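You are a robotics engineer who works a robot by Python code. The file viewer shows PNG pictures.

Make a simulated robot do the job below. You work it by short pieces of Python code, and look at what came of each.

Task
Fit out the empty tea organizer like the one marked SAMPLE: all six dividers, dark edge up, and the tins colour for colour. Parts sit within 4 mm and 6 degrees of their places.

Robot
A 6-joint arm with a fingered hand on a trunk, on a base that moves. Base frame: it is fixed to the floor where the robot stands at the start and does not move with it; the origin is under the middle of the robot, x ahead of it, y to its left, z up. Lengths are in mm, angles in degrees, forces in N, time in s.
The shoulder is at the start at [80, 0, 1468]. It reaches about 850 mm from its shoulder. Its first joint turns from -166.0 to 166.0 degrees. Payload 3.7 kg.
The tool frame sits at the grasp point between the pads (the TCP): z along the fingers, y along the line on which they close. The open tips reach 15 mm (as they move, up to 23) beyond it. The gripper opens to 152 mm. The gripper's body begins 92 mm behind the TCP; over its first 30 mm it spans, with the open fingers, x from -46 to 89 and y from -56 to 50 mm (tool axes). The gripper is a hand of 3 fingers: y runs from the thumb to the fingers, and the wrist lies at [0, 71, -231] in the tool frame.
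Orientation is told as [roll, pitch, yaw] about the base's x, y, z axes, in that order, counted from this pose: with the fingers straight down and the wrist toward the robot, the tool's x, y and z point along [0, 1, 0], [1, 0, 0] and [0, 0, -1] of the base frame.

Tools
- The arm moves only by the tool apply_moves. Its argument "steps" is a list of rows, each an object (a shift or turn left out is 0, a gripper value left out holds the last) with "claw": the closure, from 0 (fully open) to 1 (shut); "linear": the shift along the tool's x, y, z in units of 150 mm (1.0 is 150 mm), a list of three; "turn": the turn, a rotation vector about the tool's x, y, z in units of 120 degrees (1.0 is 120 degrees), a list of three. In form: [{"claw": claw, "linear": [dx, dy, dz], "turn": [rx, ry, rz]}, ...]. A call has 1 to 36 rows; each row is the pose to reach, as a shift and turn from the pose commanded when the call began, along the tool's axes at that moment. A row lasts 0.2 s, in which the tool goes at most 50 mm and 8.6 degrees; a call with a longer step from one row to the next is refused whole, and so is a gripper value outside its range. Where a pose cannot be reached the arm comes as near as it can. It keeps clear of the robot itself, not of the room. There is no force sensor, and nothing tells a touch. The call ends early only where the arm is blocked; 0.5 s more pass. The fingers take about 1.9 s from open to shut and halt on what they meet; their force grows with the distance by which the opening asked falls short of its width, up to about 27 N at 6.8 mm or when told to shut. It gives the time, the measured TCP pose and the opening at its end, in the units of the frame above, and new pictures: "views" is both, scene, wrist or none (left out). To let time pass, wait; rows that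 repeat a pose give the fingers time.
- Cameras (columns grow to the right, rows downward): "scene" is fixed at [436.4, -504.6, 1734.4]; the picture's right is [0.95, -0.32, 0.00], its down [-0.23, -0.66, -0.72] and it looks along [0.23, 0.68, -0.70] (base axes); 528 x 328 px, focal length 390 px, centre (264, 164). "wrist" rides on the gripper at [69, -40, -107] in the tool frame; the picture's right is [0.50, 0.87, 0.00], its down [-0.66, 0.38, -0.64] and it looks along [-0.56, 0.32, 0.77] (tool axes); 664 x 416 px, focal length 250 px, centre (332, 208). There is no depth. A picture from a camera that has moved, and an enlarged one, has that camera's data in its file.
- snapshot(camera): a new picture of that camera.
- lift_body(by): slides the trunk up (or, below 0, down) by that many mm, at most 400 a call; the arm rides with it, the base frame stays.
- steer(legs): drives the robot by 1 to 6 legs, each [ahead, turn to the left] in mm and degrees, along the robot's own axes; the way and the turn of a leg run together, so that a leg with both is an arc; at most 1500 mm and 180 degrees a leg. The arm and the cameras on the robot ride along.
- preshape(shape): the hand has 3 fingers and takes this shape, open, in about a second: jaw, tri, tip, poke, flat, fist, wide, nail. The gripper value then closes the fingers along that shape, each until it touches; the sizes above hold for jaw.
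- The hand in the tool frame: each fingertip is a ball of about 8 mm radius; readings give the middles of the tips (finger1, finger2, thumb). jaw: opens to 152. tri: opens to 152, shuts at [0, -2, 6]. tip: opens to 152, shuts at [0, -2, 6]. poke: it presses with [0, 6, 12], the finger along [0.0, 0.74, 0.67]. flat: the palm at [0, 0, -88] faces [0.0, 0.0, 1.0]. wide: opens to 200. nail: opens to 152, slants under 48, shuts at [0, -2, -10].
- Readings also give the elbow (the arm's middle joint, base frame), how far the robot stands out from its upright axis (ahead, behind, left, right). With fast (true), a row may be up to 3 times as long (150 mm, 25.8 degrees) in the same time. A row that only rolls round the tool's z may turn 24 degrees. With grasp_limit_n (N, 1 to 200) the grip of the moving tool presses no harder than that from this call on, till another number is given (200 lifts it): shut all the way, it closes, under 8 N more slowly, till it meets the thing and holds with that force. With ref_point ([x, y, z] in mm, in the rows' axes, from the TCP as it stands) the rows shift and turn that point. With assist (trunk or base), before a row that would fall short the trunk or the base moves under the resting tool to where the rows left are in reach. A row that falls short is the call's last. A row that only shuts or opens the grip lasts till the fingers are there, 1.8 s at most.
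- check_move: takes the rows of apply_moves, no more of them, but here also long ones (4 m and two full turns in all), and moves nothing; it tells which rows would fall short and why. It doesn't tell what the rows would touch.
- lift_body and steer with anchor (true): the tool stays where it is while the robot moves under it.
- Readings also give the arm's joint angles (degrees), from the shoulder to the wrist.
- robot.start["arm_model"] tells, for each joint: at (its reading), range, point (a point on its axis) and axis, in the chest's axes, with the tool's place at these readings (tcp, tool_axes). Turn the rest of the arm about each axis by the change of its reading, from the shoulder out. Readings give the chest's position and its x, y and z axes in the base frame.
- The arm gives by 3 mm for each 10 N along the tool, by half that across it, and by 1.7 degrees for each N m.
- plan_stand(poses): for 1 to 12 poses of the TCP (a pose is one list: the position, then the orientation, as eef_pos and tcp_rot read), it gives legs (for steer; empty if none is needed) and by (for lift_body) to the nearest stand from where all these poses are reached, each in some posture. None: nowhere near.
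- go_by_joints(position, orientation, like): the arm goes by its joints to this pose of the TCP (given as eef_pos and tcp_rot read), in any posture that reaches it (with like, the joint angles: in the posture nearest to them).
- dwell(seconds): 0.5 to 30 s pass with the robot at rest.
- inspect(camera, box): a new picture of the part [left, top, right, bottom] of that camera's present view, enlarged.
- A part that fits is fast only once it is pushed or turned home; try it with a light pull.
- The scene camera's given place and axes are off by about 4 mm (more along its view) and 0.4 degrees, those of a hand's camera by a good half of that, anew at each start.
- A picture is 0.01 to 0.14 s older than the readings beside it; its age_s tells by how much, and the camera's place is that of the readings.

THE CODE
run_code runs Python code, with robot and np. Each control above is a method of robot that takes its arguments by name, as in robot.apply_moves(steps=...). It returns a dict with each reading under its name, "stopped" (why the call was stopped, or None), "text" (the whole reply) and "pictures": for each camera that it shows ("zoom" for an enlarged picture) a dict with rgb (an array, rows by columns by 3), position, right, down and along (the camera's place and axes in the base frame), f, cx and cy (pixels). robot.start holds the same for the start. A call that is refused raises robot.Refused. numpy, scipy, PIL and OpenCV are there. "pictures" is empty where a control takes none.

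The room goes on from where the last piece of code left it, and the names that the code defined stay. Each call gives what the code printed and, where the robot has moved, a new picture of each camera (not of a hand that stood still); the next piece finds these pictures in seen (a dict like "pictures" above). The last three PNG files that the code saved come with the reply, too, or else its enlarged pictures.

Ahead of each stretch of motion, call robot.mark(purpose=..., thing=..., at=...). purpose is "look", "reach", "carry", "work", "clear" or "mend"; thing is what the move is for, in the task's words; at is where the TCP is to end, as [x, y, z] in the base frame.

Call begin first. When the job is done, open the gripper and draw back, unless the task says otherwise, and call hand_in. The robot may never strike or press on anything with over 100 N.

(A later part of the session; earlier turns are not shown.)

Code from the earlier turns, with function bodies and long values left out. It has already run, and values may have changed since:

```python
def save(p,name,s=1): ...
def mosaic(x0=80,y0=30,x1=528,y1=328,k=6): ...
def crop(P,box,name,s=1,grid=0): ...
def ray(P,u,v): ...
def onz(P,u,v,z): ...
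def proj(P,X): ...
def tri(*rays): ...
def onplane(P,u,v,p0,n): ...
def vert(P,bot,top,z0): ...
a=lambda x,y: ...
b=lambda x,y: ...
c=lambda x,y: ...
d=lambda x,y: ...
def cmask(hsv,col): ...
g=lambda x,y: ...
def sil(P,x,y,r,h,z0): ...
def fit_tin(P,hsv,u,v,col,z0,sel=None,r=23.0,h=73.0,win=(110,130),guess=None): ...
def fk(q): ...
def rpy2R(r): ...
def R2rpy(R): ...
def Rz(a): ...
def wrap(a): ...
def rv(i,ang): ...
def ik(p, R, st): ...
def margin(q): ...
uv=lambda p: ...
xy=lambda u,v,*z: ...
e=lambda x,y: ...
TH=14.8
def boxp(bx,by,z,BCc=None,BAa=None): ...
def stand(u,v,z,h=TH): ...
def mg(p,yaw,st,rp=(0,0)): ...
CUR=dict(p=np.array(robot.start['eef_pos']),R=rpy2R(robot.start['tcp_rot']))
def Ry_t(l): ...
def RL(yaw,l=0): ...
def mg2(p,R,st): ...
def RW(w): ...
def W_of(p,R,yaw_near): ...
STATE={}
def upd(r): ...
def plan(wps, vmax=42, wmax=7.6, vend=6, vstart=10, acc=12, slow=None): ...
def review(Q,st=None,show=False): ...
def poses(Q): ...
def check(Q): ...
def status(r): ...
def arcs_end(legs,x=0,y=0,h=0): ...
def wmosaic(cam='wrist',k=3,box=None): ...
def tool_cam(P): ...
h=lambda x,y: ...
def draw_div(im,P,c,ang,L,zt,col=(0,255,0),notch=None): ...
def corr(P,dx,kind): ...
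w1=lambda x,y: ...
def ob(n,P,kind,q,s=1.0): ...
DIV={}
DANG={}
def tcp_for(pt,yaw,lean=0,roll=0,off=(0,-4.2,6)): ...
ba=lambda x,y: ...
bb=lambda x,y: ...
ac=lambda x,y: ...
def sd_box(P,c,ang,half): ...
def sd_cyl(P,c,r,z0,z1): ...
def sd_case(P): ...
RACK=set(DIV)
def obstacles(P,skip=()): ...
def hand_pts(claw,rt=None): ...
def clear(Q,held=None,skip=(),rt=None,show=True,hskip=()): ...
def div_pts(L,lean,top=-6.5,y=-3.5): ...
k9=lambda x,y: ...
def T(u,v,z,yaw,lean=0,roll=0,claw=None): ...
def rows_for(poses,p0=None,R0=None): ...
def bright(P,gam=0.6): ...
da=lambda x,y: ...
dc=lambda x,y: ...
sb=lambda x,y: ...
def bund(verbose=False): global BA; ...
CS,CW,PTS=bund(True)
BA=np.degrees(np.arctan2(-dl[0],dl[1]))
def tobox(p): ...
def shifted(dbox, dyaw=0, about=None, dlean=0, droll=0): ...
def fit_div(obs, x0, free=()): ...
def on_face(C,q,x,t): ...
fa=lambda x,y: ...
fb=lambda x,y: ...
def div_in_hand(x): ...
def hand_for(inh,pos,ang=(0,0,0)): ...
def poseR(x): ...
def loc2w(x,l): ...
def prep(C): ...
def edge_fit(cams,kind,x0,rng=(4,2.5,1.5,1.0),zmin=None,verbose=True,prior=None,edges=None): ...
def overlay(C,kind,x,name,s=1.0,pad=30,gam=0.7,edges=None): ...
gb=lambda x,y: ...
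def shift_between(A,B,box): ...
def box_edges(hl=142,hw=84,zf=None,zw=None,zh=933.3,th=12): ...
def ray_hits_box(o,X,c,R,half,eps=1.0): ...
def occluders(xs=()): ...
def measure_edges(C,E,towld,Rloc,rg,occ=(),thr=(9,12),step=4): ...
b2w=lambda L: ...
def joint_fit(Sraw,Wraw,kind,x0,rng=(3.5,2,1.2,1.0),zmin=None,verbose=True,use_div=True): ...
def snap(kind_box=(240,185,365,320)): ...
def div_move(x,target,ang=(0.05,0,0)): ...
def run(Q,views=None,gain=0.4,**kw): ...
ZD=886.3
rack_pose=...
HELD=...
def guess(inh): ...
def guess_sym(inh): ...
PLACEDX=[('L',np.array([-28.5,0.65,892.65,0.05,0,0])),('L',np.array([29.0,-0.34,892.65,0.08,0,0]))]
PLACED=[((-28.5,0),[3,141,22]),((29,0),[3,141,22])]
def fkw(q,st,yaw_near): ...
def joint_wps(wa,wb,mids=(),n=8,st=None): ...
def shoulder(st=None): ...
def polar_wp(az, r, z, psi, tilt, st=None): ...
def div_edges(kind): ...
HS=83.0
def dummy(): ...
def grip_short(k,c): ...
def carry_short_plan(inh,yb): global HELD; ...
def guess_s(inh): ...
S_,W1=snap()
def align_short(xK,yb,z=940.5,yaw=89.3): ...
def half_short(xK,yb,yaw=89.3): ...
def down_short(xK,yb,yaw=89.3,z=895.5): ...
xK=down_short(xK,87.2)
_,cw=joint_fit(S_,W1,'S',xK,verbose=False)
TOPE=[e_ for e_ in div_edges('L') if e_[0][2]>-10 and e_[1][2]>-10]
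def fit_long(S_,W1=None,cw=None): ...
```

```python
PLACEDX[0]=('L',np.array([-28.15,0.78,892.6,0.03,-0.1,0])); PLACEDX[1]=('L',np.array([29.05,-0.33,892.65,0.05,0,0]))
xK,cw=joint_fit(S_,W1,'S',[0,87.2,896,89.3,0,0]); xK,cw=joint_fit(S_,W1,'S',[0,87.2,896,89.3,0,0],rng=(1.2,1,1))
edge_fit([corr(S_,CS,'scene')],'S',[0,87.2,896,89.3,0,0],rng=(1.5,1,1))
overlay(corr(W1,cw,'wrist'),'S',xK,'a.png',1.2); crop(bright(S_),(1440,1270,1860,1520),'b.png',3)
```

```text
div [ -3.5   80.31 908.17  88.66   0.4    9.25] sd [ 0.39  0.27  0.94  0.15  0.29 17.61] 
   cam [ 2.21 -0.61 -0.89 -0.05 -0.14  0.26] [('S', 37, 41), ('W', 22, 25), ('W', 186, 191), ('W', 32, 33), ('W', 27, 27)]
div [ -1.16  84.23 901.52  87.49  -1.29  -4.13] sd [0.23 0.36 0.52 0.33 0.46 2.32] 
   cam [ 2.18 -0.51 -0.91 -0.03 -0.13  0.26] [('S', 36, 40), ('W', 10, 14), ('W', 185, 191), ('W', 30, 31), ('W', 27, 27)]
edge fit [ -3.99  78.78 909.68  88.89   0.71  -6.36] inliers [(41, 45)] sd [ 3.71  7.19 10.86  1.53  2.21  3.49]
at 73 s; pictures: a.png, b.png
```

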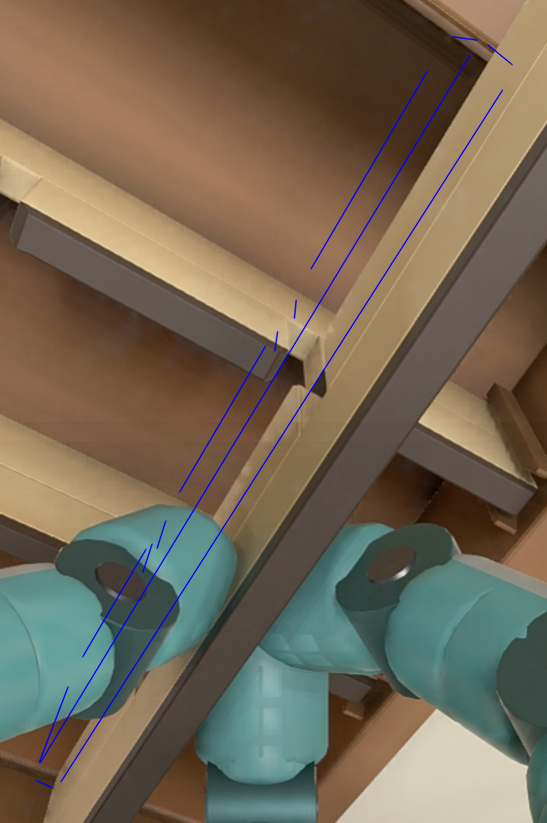

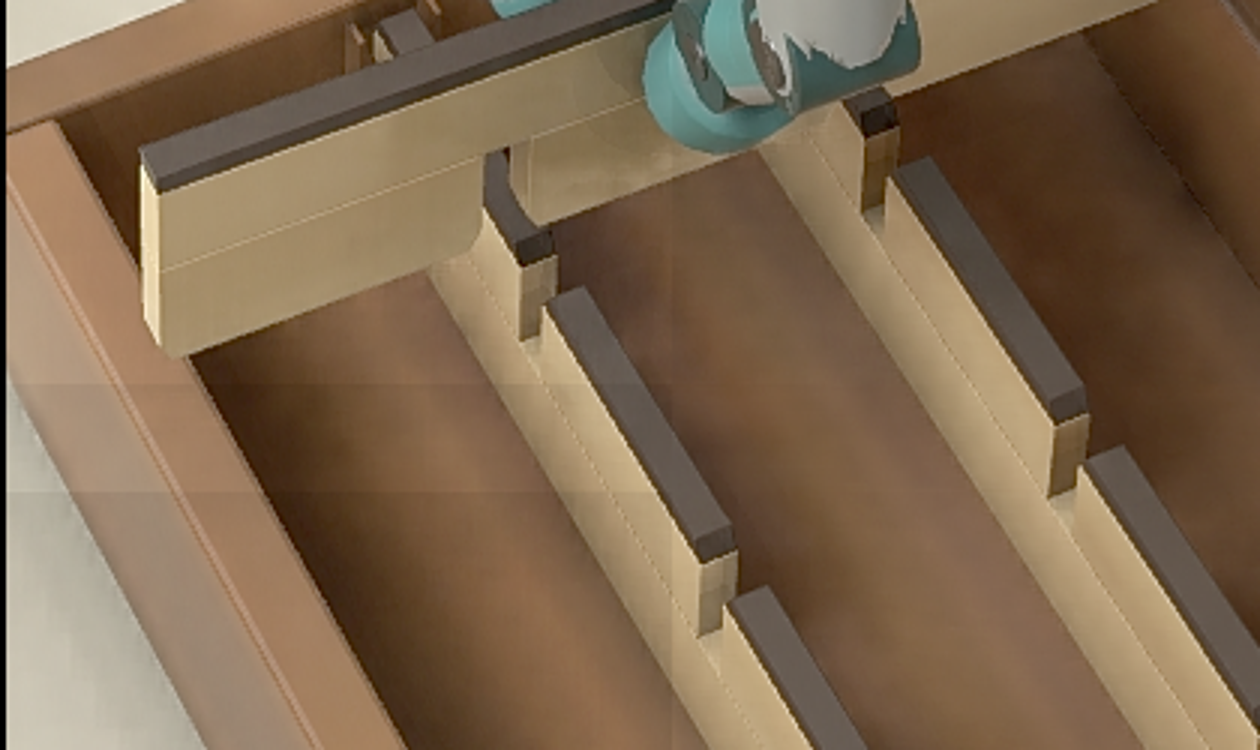

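```python
S_,W1=snap()
xK,cw=joint_fit(S_,W1,'S',[0,87.2,896,89.3,0,0])
fit_long(S_,W1,cw); fit_long(S_)
crop(bright(S_),(1440,1270,1860,1520),'a.png',3)
```

```text
div [ -0.28  86.5  897.28  89.55  -0.37   0.39] sd [0.18 0.19 0.29 0.11 0.19 0.14] 
   cam [ 2.3   0.33 -0.34 -0.1  -0.23  0.47] [('S', 66, 67), ('W', 84, 88), ('W', 153, 156), ('W', 0, 2), ('W', 26, 30)]
edge fit [-25.89   5.26 882.44   0.54   1.16  -0.01] inliers [(103, 103), (50, 53)] sd [0.11 0.14 0.3  0.11 0.3  0.1 ]
edge fit [ 29.6   -0.4  892.31   0.16   0.24  -0.01] inliers [(87, 89), (50, 54)] sd [0.13 0.17 0.21 0.12 0.19 0.1 ]
edge fit [-29.3   -0.23 892.56   0.15  -0.16  -0.01] inliers [(106, 106)] sd [0.12 0.21 0.31 0.08 0.22 0.1 ]
edge fit [ 29.5   -0.38 892.62   0.06  -0.02  -0.01] inliers [(92, 94)] sd [0.14 0.2  0.31 0.1  0.21 0.1 ]
at 73 s; pictures: a.png
```

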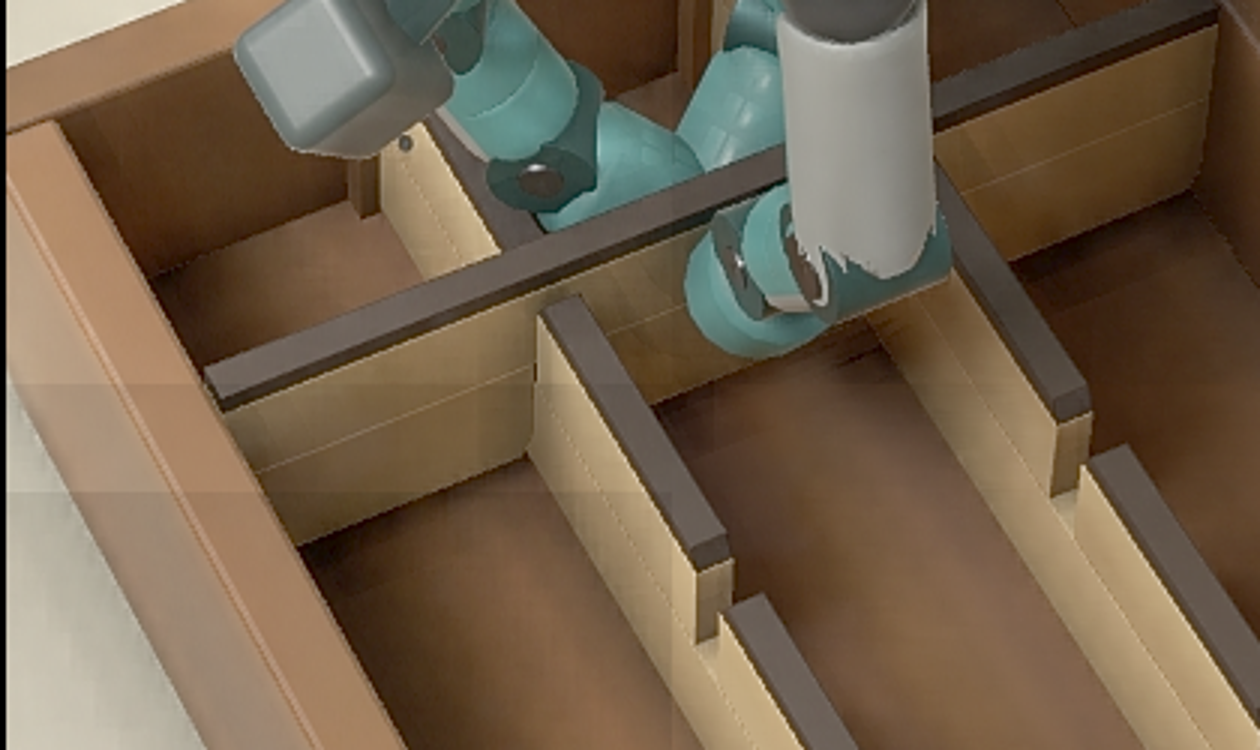

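```python
def release_and_next(k):
    w=CUR['w'].copy(); u0,v0=uv(w[:3])[:2]; G=tcp_for([*DIV[k],ZD-8],194.65,0,off=(0,-4.6,6)); ug,vg=uv(G)[:2]
    R0=np.array([np.r_[w[:2],w[2]+dz,w[3:],c_] for dz,c_ in((1.5,0.905),(7,0.885),(18,0.86))])
    sv=dict(CUR); CUR['w']=R0[-1][:6]; CUR['claw']=0.86
    wps=[[w[0],w[1],w[2]+40,w[3]+1,0,0,0.85],T(690,60,955,106,0,-3,0.835),T(712,200,955,130,0,-8),T(706,320,955,150,0,-8),T(0.35*ug+0.65*680,450,950,168,0,-3),[G[0],G[1],G[2]+42,194.65,0,0]]
    Q=plan(wps,vstart=15,vend=6); CUR.update(sv); Q=np.vstack([R0,Q]); m=review(Q); clear(Q)
    assert check(Q) and m>0
    robot.mark(purpose='clear',thing='short divider',at=[w[0],w[1],w[2]+18])
    run(R0,gain=0)
    robot.mark(purpose='reach',thing='next short divider',at=G.tolist())
    run(Q[3:],gain=0.7)
    W2=wmosaic(); xr=edge_fit([corr(W2,CW,'wrist')],'S',rack_pose(k),zmin=856,prior=[0.02,0.02,2,.02,2,2]); c=boxp(*xr[:3])[:2]; print(k,c,DIV[k])
    return c
TOPS=[e_ for e_ in div_edges('S') if e_[0][2]>-10 and e_[1][2]>-10]
def survey(ys):
    S_=wmosaic('scene',6,(240,185,365,320)); Sc=corr(S_,CS,'scene'); L=fit_long(S_); out=[('L',x) for x in L]
    for y in ys:
        x=edge_fit([Sc],'S',[0,y,892.6,89.7,0,0],rng=(4,2,1,1),prior=[0.5,0.02,1,.02,1,3],edges=TOPS); out.append(('S',x))
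    crop(bright(S_,.7),(1440,1170,2180,1900),'a.png',1.3)
    return out
c=release_and_next('s3'); sv_=survey([87])
```

```text
rows 23 min margin 17.0 at 18 min j2 -14.0
clear: [('hand-div1', -3.2, 0), ('hand-div0', -2.6, 0), ('hand-left', 24.2, 0), ('hand-B1', 27.2, 12), ('hand-B2', 27.2, 9), ('hand-s3', 27.8, 22), ('hand-P1', 28.7, 16)]
check: every row is in reach
t 74.5 pos [679.4, 90.3, 908.0] err [-1.9 -0.3 -1.1  0.1 -0.1  0.2] w 22.3 q [  49.    4.    0.   95.  -31.  -72. -129.] zc 1468.2 stopped None
t 79.0 pos [426.5, 731.9, 926.1] err [-2.5 -0.  -0.2  0.   0.1  0.1] w 24.3 q [ -83.   12.    0.   90.  -40.  -94. -103.] zc 1468.2 stopped None
edge fit [-169.17  759.39  886.32    7.89    0.04    0.01] inliers [(87, 87)] sd [0.06 0.14 0.15 0.06 0.16 0.15]
s3 [433.93 732.76] [433.45 733.07]
edge fit [-28.62  -0.81 892.57   0.02  -0.05  -0.01] inliers [(123, 123)] sd [0.12 0.2  0.31 0.06 0.15 0.1 ]
edge fit [ 29.24  -0.72 892.62  -0.01  -0.05  -0.01] inliers [(123, 123)] sd [0.13 0.2  0.31 0.07 0.15 0.1 ]
edge fit [  1.34  86.46 892.6   89.09  -1.6   -0.  ] inliers [(69, 69)] sd [0.19 0.21 0.3  0.27 0.4  0.1 ]
at 79 s; pictures: scene, wrist, a.png
```

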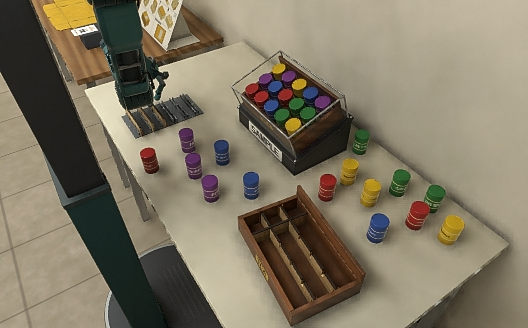

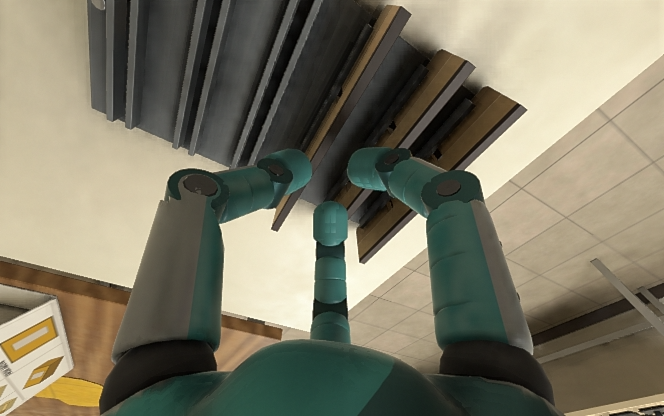

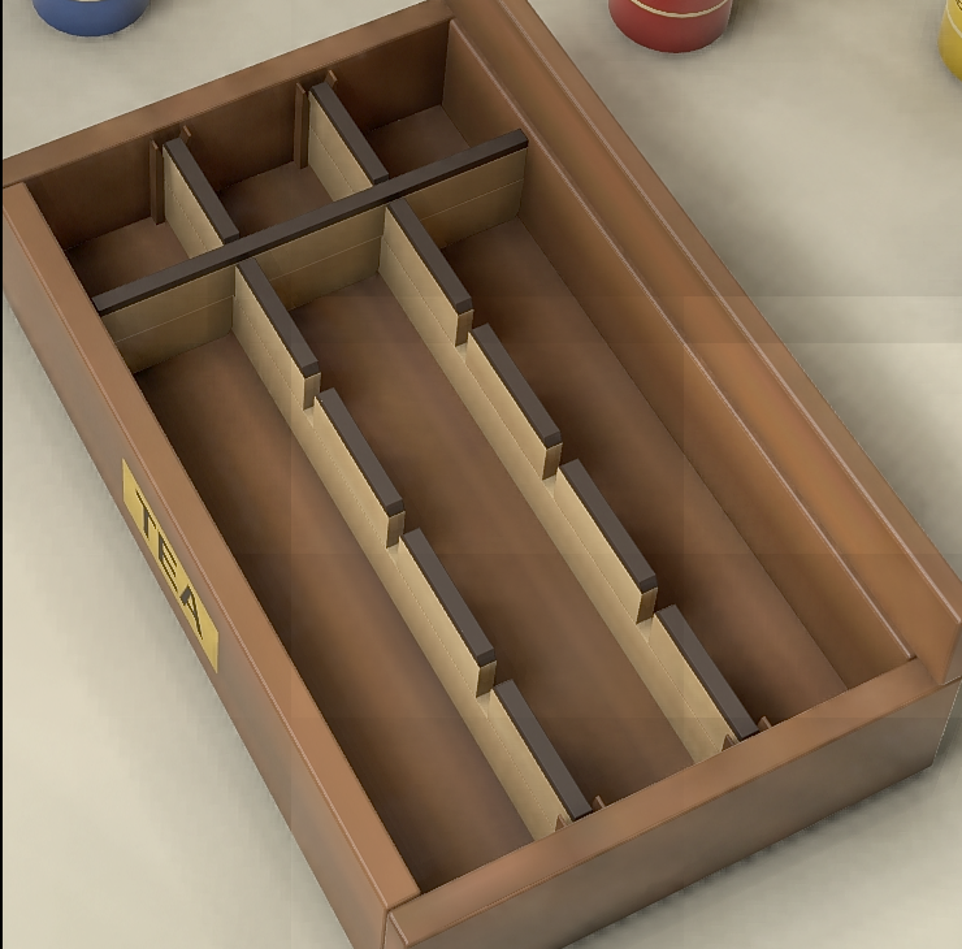

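```python
S_=wmosaic('scene',6,(240,185,365,320)); Sc=corr(S_,CS,'scene')
x=edge_fit([Sc],'S',[0,86.3,892.6,90,0,0],rng=(2,1.5,1,1),prior=[0.02,0.02,0.02,.02,0.02,0.02],edges=[e_ for e_ in div_edges('S')])
overlay(Sc,'S',np.array([0.3,86.25,892.6,90,0,0]),'b.png',3.4,gam=.55)
crop(bright(S_,.55),(1490,1250,1870,1480),'a.png',3.6)
```

```text
edge fit [  4.2   92.89 882.63  89.03  -1.65  -2.98] inliers [(77, 79)] sd [ 3.36  6.47 10.01  1.48  2.24  3.31]
at 79 s; pictures: b.png, a.png
```

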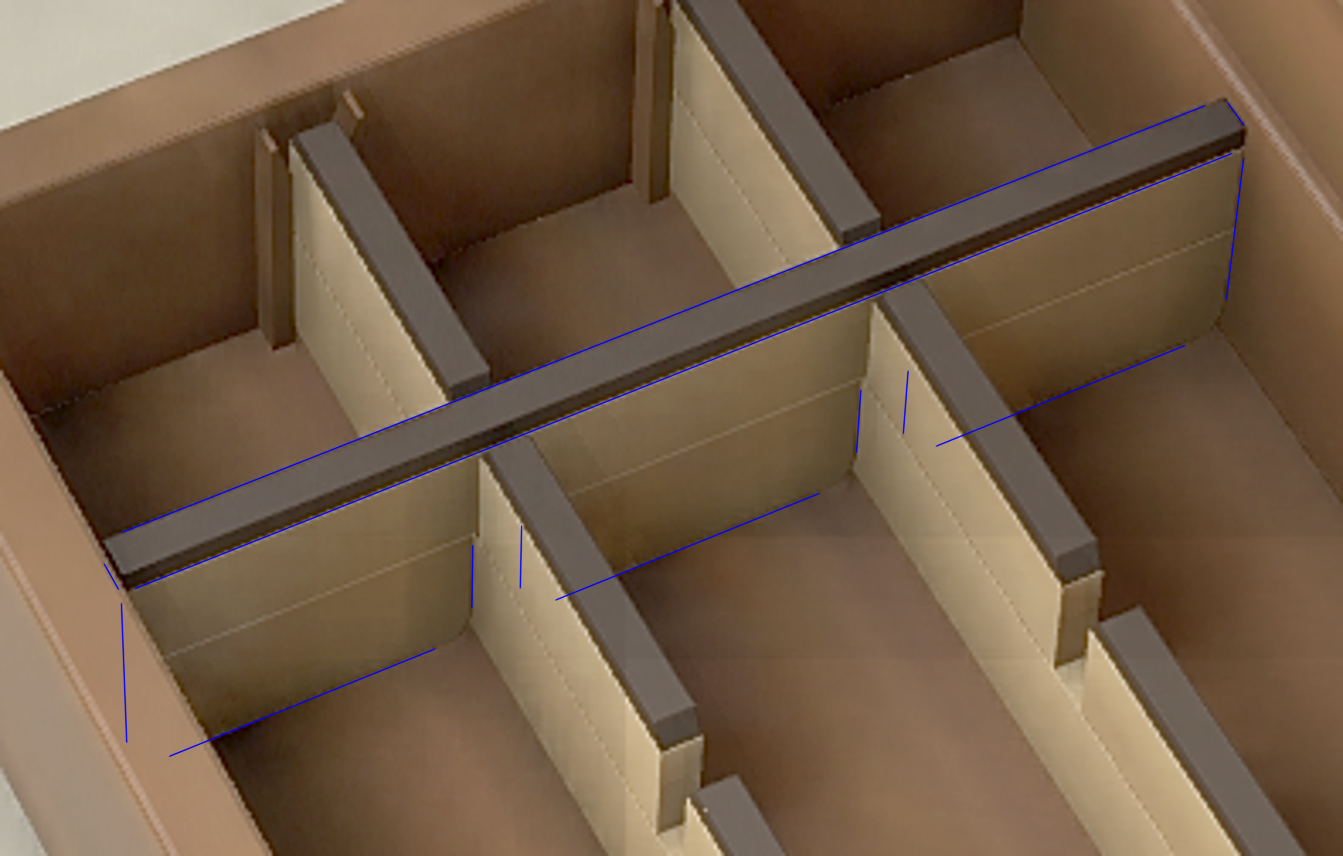

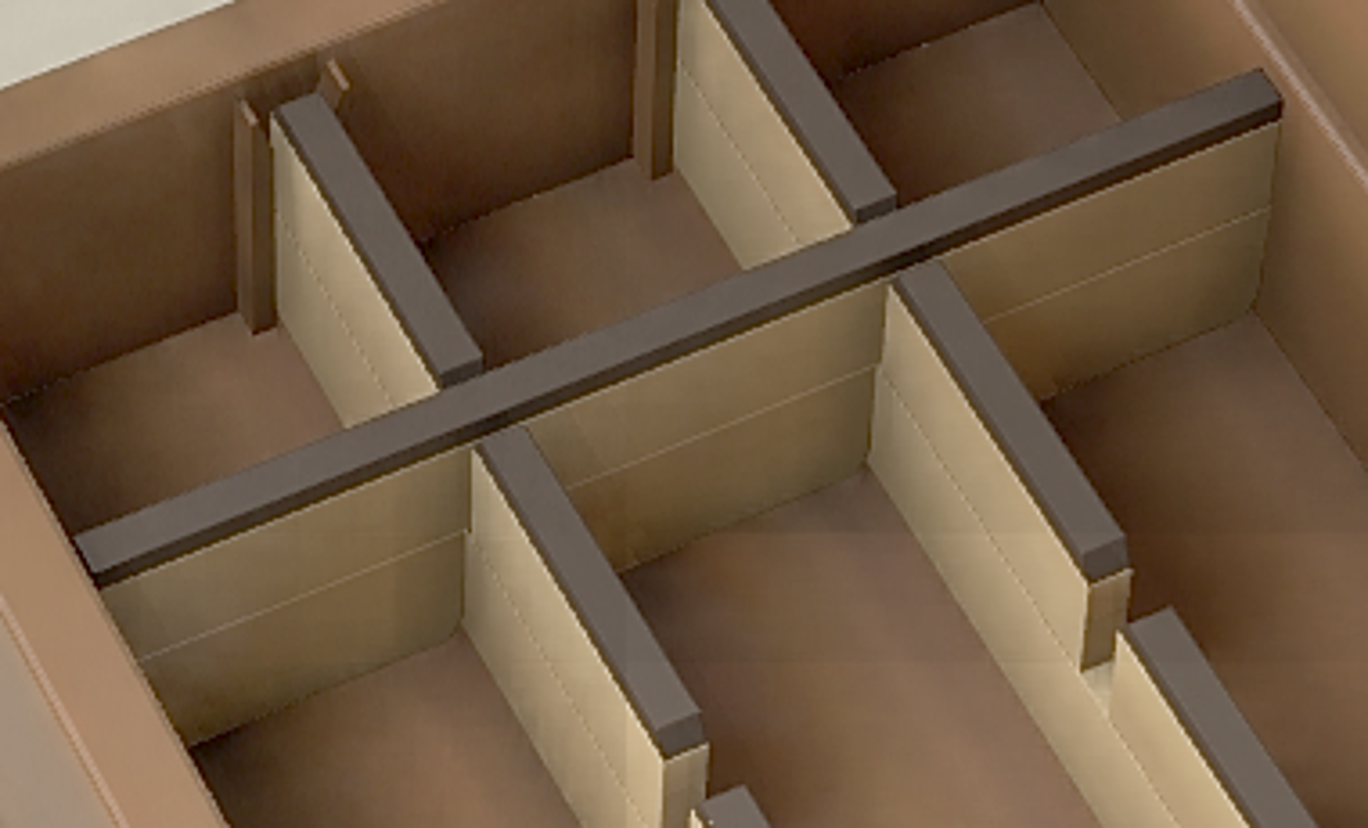

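```python
PLACEDX=[('L',np.array([-28.6,-0.8,892.6,0.02,0,0])),('L',np.array([29.25,-0.72,892.6,0,0,0])),('S',np.array([0.3,86.35,892.6,90,0,0]))]
PLACED.append(((0,86.3),[83,3,22]))
def grip_short(k,c):
    G=tcp_for([*c,ZD-8.5],194.65,0,off=(0,-4.6,6))
    Q=plan([[G[0],G[1],G[2]+22,194.65,0,0],[*G,194.65,0,0]],vmax=18,acc=5,vstart=8,vend=5); review(Q); clear(Q)
    r=run(Q)
    assert np.linalg.norm(STATE['err'][:3])<3.8
    r=robot.apply_moves(steps=[dict(claw=1.0)]); CUR['claw']=1.0; print(r['gripper_width'],r['fingertips'],r['clock'])
    W2=wmosaic(); x0=np.r_[tobox(np.r_[c,ZD]),DANG[k]-BA,0,0]
    xr=edge_fit([corr(W2,CW,'wrist')],'S',x0,zmin=856,prior=[0.02,0.02,.3,.02,1,1]); inh=div_in_hand(xr); print(inh[0])
    assert 6<r['gripper_width']<11 and -8<inh[0][2]<1
    RACK.discard(k); return inh
def carry_short_plan(inh,yb):
    global HELD
    HELD=div_pts(166,0,top=-2.5,y=-5); p0=CUR['p']; u0,v0=uv(p0)[:2]; yw=BA+90
    H=tcp_for(boxp(-4,yb+1.5,950),yw,0,off=(inh[0][0],-5.3,-2.5)); uh,vh=uv(H)[:2]
    wps=[[p0[0],p0[1],p0[2]+35,CUR['w'][3],0,0],T(u0+0.2*(660-u0),v0-30,946,178,0,0),T(0.25*u0+0.75*690,440,968,166,0,-3),T(712,320,973,150,0,-8),T(716,200,973,130,0,-8),T(690,60,974,106,0,-3),
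         T(uh-4,vh+45,973,yw-TH+3,0,0),[H[0],H[1],H[2]+8,yw,0,0],[*H,yw,0,0]]
    Q=plan(wps,vstart=8,vend=5); m=review(Q); s=clear(Q,HELD); print('case',min(sd_case(w[:3]+HELD@RW(w).T).min() for w in Q).round(1))
    return Q,H,check(Q) and m>0 and s[0][1][0]>4
def do_short(k,c,yb):
    inh=grip_short(k,c); Q,H,ok=carry_short_plan(inh,yb); assert ok
    robot.mark(purpose='carry',thing='short divider',at=[H[0],H[1],895])
    run(Q,gain=0.7)
    S_,W1=snap(); x0=guess_s(inh); print(x0); x,cw=joint_fit(S_,W1,'S',x0,rng=(5,3,2,1.2,1))
    overlay(corr(W1,cw,'wrist'),'S',x,'b.png',0.6,pad=100)
    assert np.abs(x-x0).max()<5
    return x
xK=do_short('s3',(c+DIV['s3'])/2,28.25)
xK[:2]+=[0.6,0.6]
xK=align_short(xK,28.25,yaw=90)
```

```text
rows 4 min margin 23.0 at 0 min j2 11.3
clear: [('hand-s3', 3.2, 3), ('hand-s2', 12.0, 3), ('hand-table', 30.8, 3), ('hand-s1', 53.8, 3), ('hand-P1', 136.2, 3), ('hand-case', 144.8, 0), ('hand-R1', 186.8, 3)]
t 80.2 pos [429.9, 732.9, 883.7] err [ 0.7  1.2 -0.1 -0.1  0.   0. ] w 24.3 q [-83.  12.   0.  80. -40. -86. -97.] zc 1468.2 stopped None
8.5 [[11.4, 6.5, 5.5], [-8.5, 5.6, 6.9], [0.2, -15.1, 6.7]] 81.3
edge fit [-169.32  758.45  886.25    7.28    0.04   -0.01] inliers [(87, 87)] sd [0.12 0.19 0.38 0.1  0.28 0.27]
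[ 1.5  -4.15 -2.49]
rows 23 min margin 14.7 at 5 min j2 -12.5
clear: [('held-hiback', 6.0, 22), ('held-table', 8.2, 0), ('held-front', 9.5, 22), ('held-back', 10.1, 22), ('held-P1', 11.6, 5), ('held-div0', 14.5, 22), ('held-div1', 14.5, 22)]
case 45.9
check: every row is in reach
t 86.4 pos [684.8, 32.2, 947.4] err [ 0.  -0.9 -0.1  0.2  0.4  0. ] w 8.5 q [  56.   12.    0.   93.  -26.  -75. -139.] zc 1468.2 stopped None
[ -4.04  30.27 949.93  89.58   0.24   0.01]
div [ -3.51  28.57 951.25  89.44  -0.05  -0.83] sd [0.12 0.16 0.24 0.07 0.15 0.11] 
   cam [ 1.49 -0.77 -0.71 -0.09 -0.06  0.21] [('S', 85, 87), ('W', 102, 103), ('W', 233, 259), ('W', 36, 38), ('W', 34, 34), ('W', 19, 20)]
t 87.4 pos [689.7, 31.4, 935.1] err [ 1.9 -0.5 -1.5 -0.5 -0.1 -0.1] w 8.5 q [  56.   12.    0.   90.  -27.  -72. -138.] zc 1468.2 stopped None
div [  0.31  26.94 939.99  89.42  -0.36  -0.12] sd [0.12 0.16 0.26 0.07 0.16 0.11] 
   cam [ 1.77 -0.59 -1.48 -0.13 -0.    0.24] [('S', 79, 81), ('W', 94, 97), ('W', 221, 247), ('W', 37, 41), ('W', 34, 36), ('W', 16, 17)]
at 87 s; pictures: scene, wrist, b.png, a.png
```

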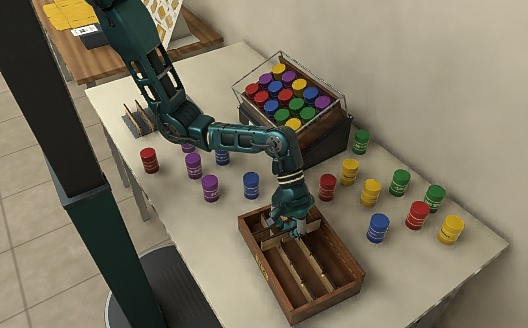

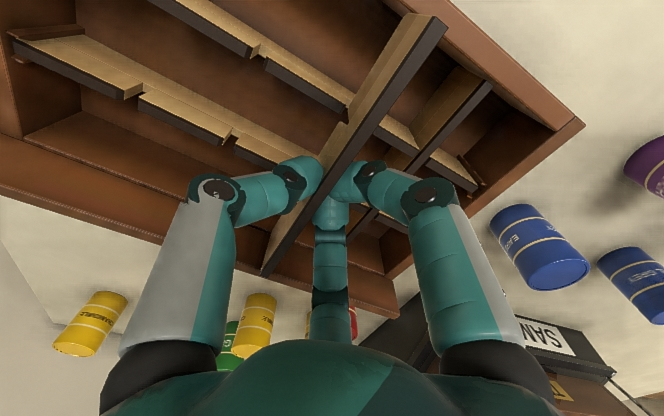

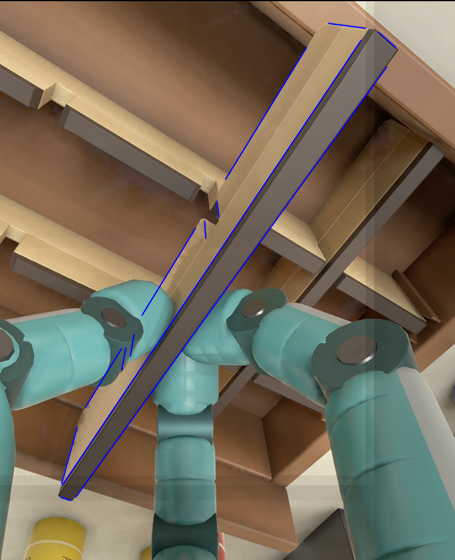

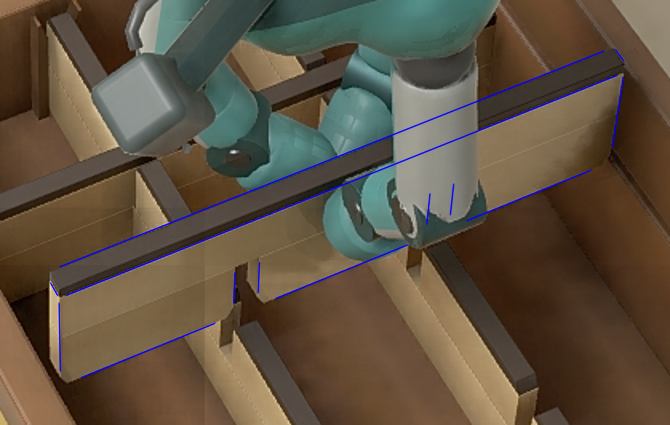

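```python
def down_short(xK,yb,yaw=90,z=897.5):
    Q=plan([div_move(xK,(0.2,yb,xK[2]-3),(yaw,0,0)),div_move(xK,(0.2,yb,z),(yaw,0,0))],vmax=8,wmax=1.5,vstart=3,vend=3,acc=2); r=run(Q)
    S_,W1=snap(); x,cw=joint_fit(S_,W1,'S',[0.1,yb,z,yaw,0,0]); overlay(corr(S_,CS,'scene'),'S',x,'a.png',1.6)
    return x
xK=down_short(xK,28.25)
```

```text
t 89.4 pos [688.9, 33.3, 893.3] err [ 0.7  0.4 -0.2 -0.1 -0.4  0. ] w 8.4 q [  56.   12.    0.   82.  -29.  -63. -134.] zc 1468.2 stopped None
div [  0.22  28.42 897.58  90.23  -0.16   0.29] sd [0.13 0.15 0.25 0.07 0.16 0.12] 
   cam [ 1.73 -0.   -1.35 -0.04  0.07  0.26] [('S', 57, 57), ('W', 86, 86), ('W', 170, 188), ('W', 34, 34), ('W', 32, 32), ('W', 22, 24)]
at 89 s; pictures: scene, wrist, a.png
```

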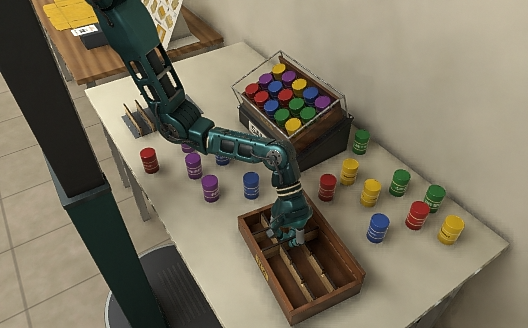

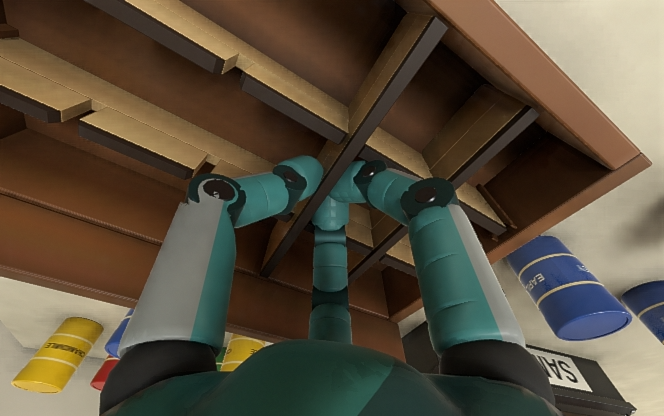

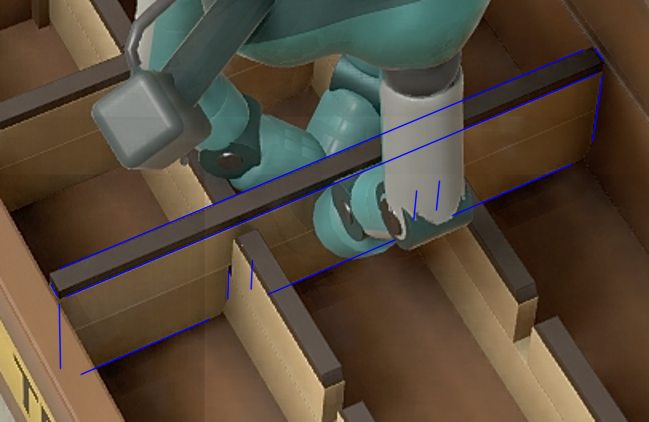

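```python
TOPS=[e_ for e_ in div_edges('S') if e_[0][2]>-10 and e_[1][2]>-10 and not(e_[0][1]==HS and e_[1][1]==HS)]
def survey(ys,s=1.0):
    S_=wmosaic('scene',6,(240,185,365,320)); Sc=corr(S_,CS,'scene'); L=fit_long(S_); out=[('L',x) for x in L]
    for y in ys:
        x=edge_fit([Sc],'S',[0.2,y,892.6,90,0,0],rng=(4,2,1,1),prior=[0.5,0.02,1,.02,1,3],edges=TOPS); out.append(('S',x))
    crop(bright(S_,.7),(1440,1170,2180,1900),'a.png',s)
    return out
def carry_short_plan(inh,yb):
    global HELD
    HELD=div_pts(166,0,top=-2.5,y=-5); p0=CUR['p']; u0,v0=uv(p0)[:2]; yw=BA+90
    H=tcp_for(boxp(-4,yb+1.5,950),yw,0,off=(inh[0][0],-5.3,-2.5)); uh,vh=uv(H)[:2]
    wps=[[p0[0],p0[1],p0[2]+35,CUR['w'][3],0,0],T(u0+0.15*(660-u0),v0-18,948,179,0,0),T(0.35*u0+0.65*690,475,972,169,0,-3),T(710,330,975,151,0,-8),T(716,200,974,130,0,-8),T(690,50,974,105,0,-3),
         T(uh-2,vh+45,974,yw-TH+3,0,0),[H[0],H[1],H[2]+8,yw,0,0],[*H,yw,0,0]]
    Q=plan(wps,vstart=8,vend=5); m=review(Q); s=clear(Q,HELD); print('case',min(sd_case(w[:3]+HELD@RW(w).T).min() for w in Q).round(1))
    return Q,H,check(Q) and m>0 and s[0][1][0]>4
PLACED.append(((0,28.3),[83,3,22]))
c=release_and_next('s2'); sv_=survey([86.3,28.3])
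```

```text
rows 25 min margin 14.2 at 20 min j2 -14.0
clear: [('hand-div3', -7.3, 0), ('hand-div1', -1.6, 0), ('hand-div0', -0.5, 0), ('hand-div2', 25.8, 0), ('hand-B1', 27.1, 14), ('hand-B2', 27.3, 10), ('hand-P1', 27.5, 18)]
check: every row is in reach
t 90.5 pos [687.6, 33.0, 910.2] err [-0.9 -0.1 -1.2  0.1  0.1  0. ] w 22.5 q [  56.   12.    0.   85.  -28.  -67. -136.] zc 1468.2 stopped None
t 95.3 pos [387.7, 721.0, 925.1] err [ 1.4  0.2 -1.2  0.   0.3  0.1] w 25.8 q [-90.  11.   0.  90. -41. -98. -98.] zc 1468.2 stopped None
edge fit [-212.47  754.02  886.31    7.88    0.02    0.  ] inliers [(91, 91)] sd [0.06 0.13 0.14 0.06 0.14 0.15]
s2 [391.56 722.32] [390.8  722.01]
edge fit [-28.66  -0.74 892.58   0.04  -0.01  -0.01] inliers [(119, 119)] sd [0.12 0.22 0.3  0.07 0.18 0.1 ]
edge fit [ 29.27  -0.61 892.58   0.02   0.04  -0.01] inliers [(118, 118)] sd [0.13 0.2  0.3  0.07 0.16 0.1 ]
edge fit [  0.43  86.44 892.61  90.09  -0.03  -0.  ] inliers [(67, 67)] sd [0.35 0.21 0.3  0.22 0.3  0.1 ]
edge fit [  2.61  28.42 892.6   90.1   -0.01  -0.  ] inliers [(67, 67)] sd [0.38 0.19 0.3  0.19 0.3  0.1 ]
at 95 s; pictures: scene, wrist, a.png
```

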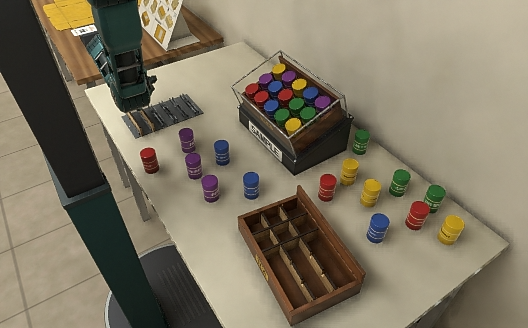

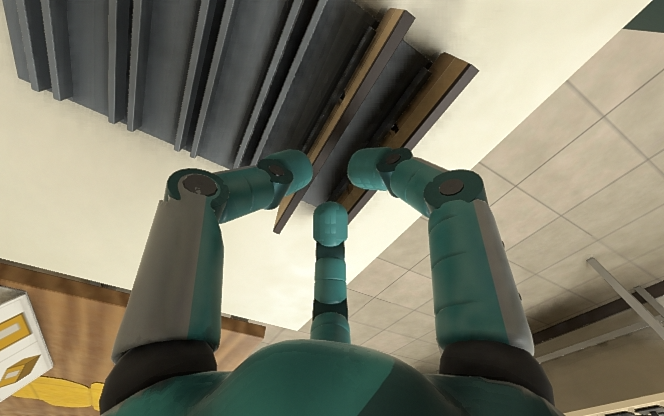

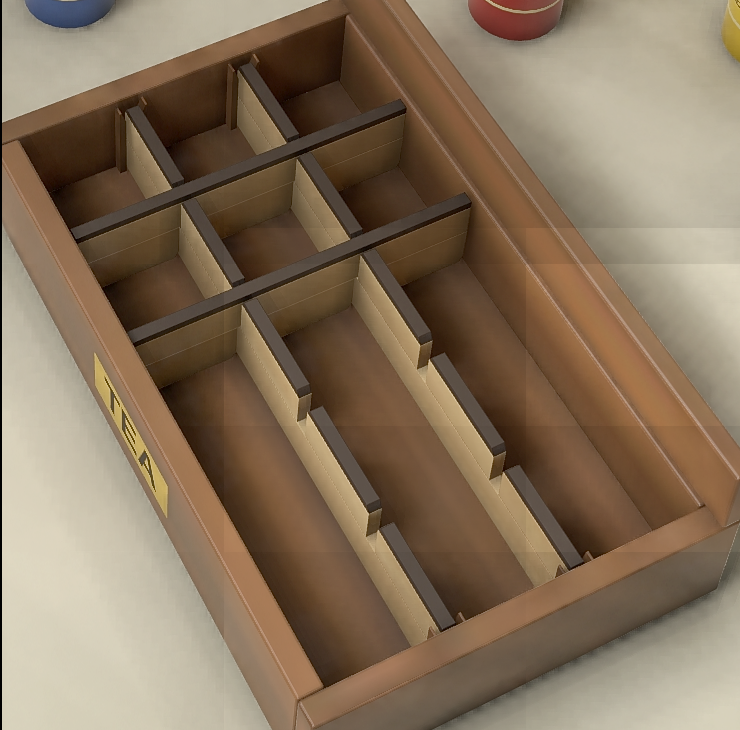

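```python
PLACEDX.append(('S',np.array([0.3,28.4,892.6,90.05,0,0])))
xK=do_short('s2',(c+DIV['s2'])/2,-29.7)
xK[0]+=0.6
xK=align_short(xK,-29.7,yaw=90)
```

```text
rows 4 min margin 18.6 at 0 min j2 10.8
clear: [('hand-s2', 2.9, 2), ('hand-s1', 12.3, 3), ('hand-table', 30.8, 3), ('hand-P1', 138.9, 3), ('hand-R1', 173.7, 3), ('hand-case', 183.9, 0), ('hand-P2', 250.8, 3)]
t 96.5 pos [385.8, 721.1, 883.0] err [-0.9  0.1 -0.8  0.   0.  -0.3] w 25.8 q [-89.  11.   0.  81. -40. -91. -92.] zc 1468.2 stopped None
5.6 [[6.5, 4.3, 7.6], [-7.7, 4.9, 6.8], [0.3, -15.6, 5.4]] 97.8
edge fit [-211.97  753.41  886.48    7.88    0.1     0.91] inliers [(84, 85)] sd [0.15 0.21 0.47 0.11 0.33 0.72]
[ 0.75 -5.77 -3.01]
Traceback (most recent call last):
  File "code72", line 3, in <module>
    xK=do_short('s2',(c+DIV['s2'])/2,-29.7)
  File "code69", line 23, in do_short
    inh=grip_short(k,c); Q,H,ok=carry_short_plan(inh,yb); assert ok
  File "code69", line 12, in grip_short
    assert 6<r['gripper_width']<11 and -8<inh[0][2]<1
           ^^^^^^^^^^^^^^^^^^^^^^^^^^^^^^^^^^^^^^^^^^
AssertionError
at 98 s; pictures: scene, wrist, 868_zoom.png, 869_zoom.png, 870_zoom.png
```

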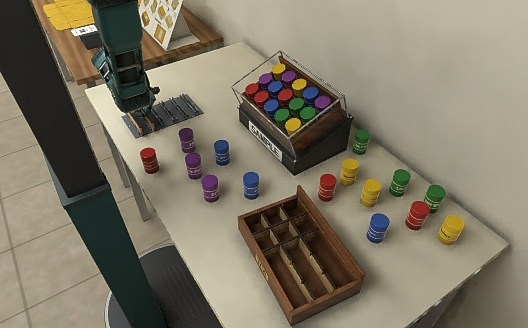

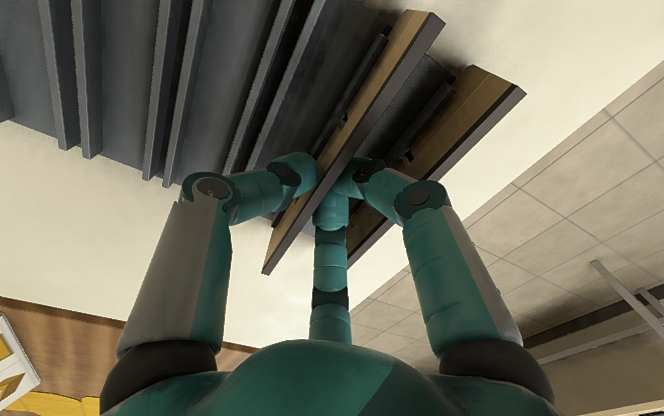

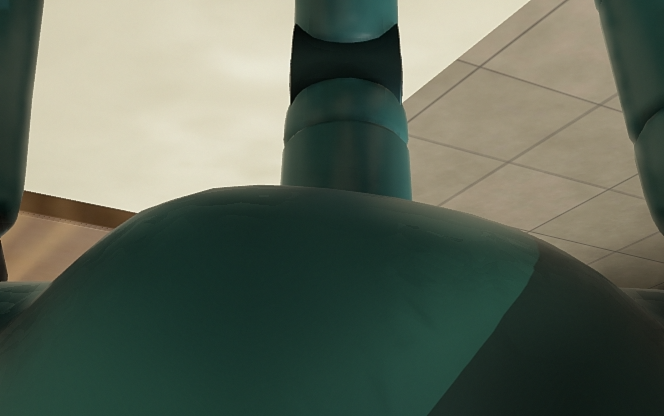

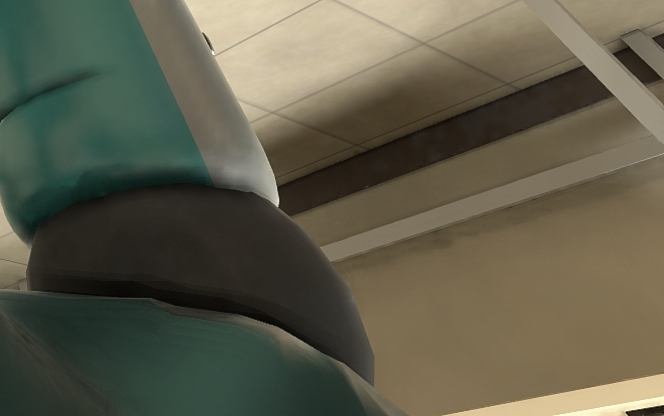

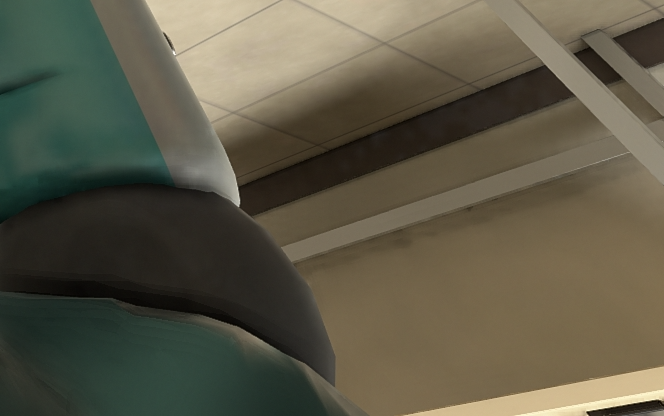

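```python
def carry_short(inh,yb):
    Q,H,ok=carry_short_plan(inh,yb); assert ok
    robot.mark(purpose='carry',thing='short divider',at=[H[0],H[1],895])
    run(Q,gain=0.7)
    S_,W1=snap(); x0=guess_s(inh); print(x0); x,cw=joint_fit(S_,W1,'S',x0,rng=(5,3,2,1.2,1))
    overlay(corr(W1,cw,'wrist'),'S',x,'b.png',0.6,pad=100)
    assert np.abs(x-x0).max()<5
    return x
inh=div_in_hand(np.array([-211.97,753.41,886.48,7.88,0.1,0.5])); RACK.discard('s2')
xK=carry_short(inh,-29.7); xK[0]+=0.6
xK=align_short(xK,-29.7,yaw=90)
```

```text
rows 25 min margin 11.4 at 4 min j2 -12.4
clear: [('held-hiback', 6.7, 24), ('held-table', 7.9, 0), ('held-front', 9.5, 24), ('held-back', 10.4, 24), ('held-div0', 14.5, 24), ('held-div1', 14.5, 24), ('hand-s1', 15.3, 0)]
case 45.7
check: every row is in reach
t 103.3 pos [689.6, -24.4, 944.8] err [-1.3  0.1 -2.7  0.1  0.  -0.3] w 0.0 q [  62.   20.    0.   81.  -24.  -69. -142.] zc 1468.2 stopped None
[ -4.86 -28.48 948.6   90.07  -0.1   -0.59]
div [ -4.14 -30.72 955.83  90.77   7.48   0.75] sd [0.33 0.62 0.91 0.44 0.7  0.67] 
   cam [ 2.02  0.17 -2.13 -0.14 -0.04  0.27] [('S', 6, 7), ('W', 10, 10), ('W', 254, 266), ('W', 48, 50), ('W', 17, 17), ('W', 22, 22), ('W', 20, 20)]
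Traceback (most recent call last):
  File "code73", line 11, in <module>
    xK=carry_short(inh,-29.7); xK[0]+=0.6
  File "code73", line 8, in carry_short
    assert np.abs(x-x0).max()<5
           ^^^^^^^^^^^^^^^^^^^^
AssertionError
at 103 s; pictures: scene, wrist, b.png
```

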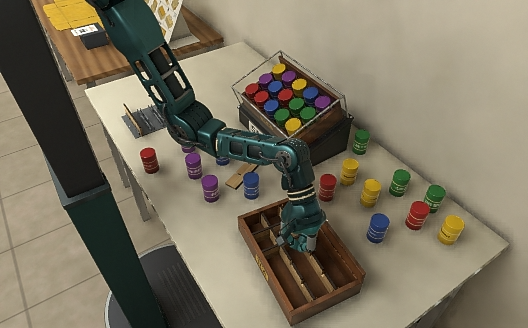

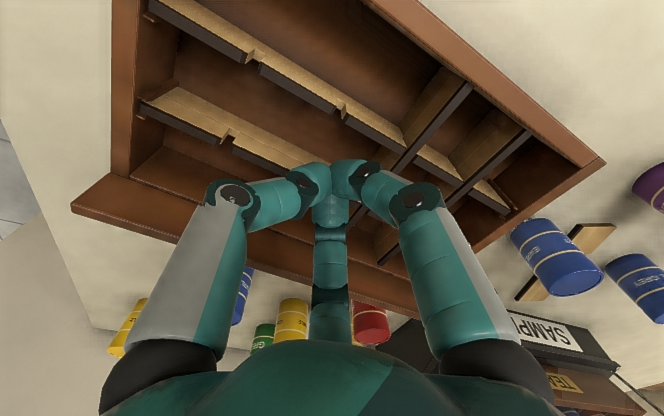

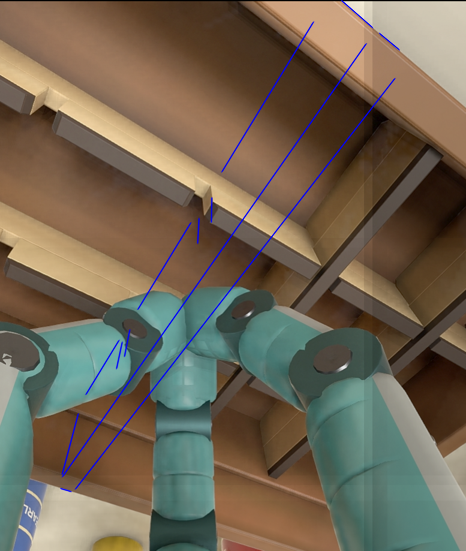

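```python
S3=wmosaic('scene',6,(130,110,300,230)); crop(S3,(800,700,1800,1380),'a.png',1.4,50)
W3=wmosaic(box=(480,150,664,360)); crop(bright(W3,.8),(1450,450,1992,1080),'b.png',1.8,50)
```

```text
at 103 s; pictures: a.png, b.png
```

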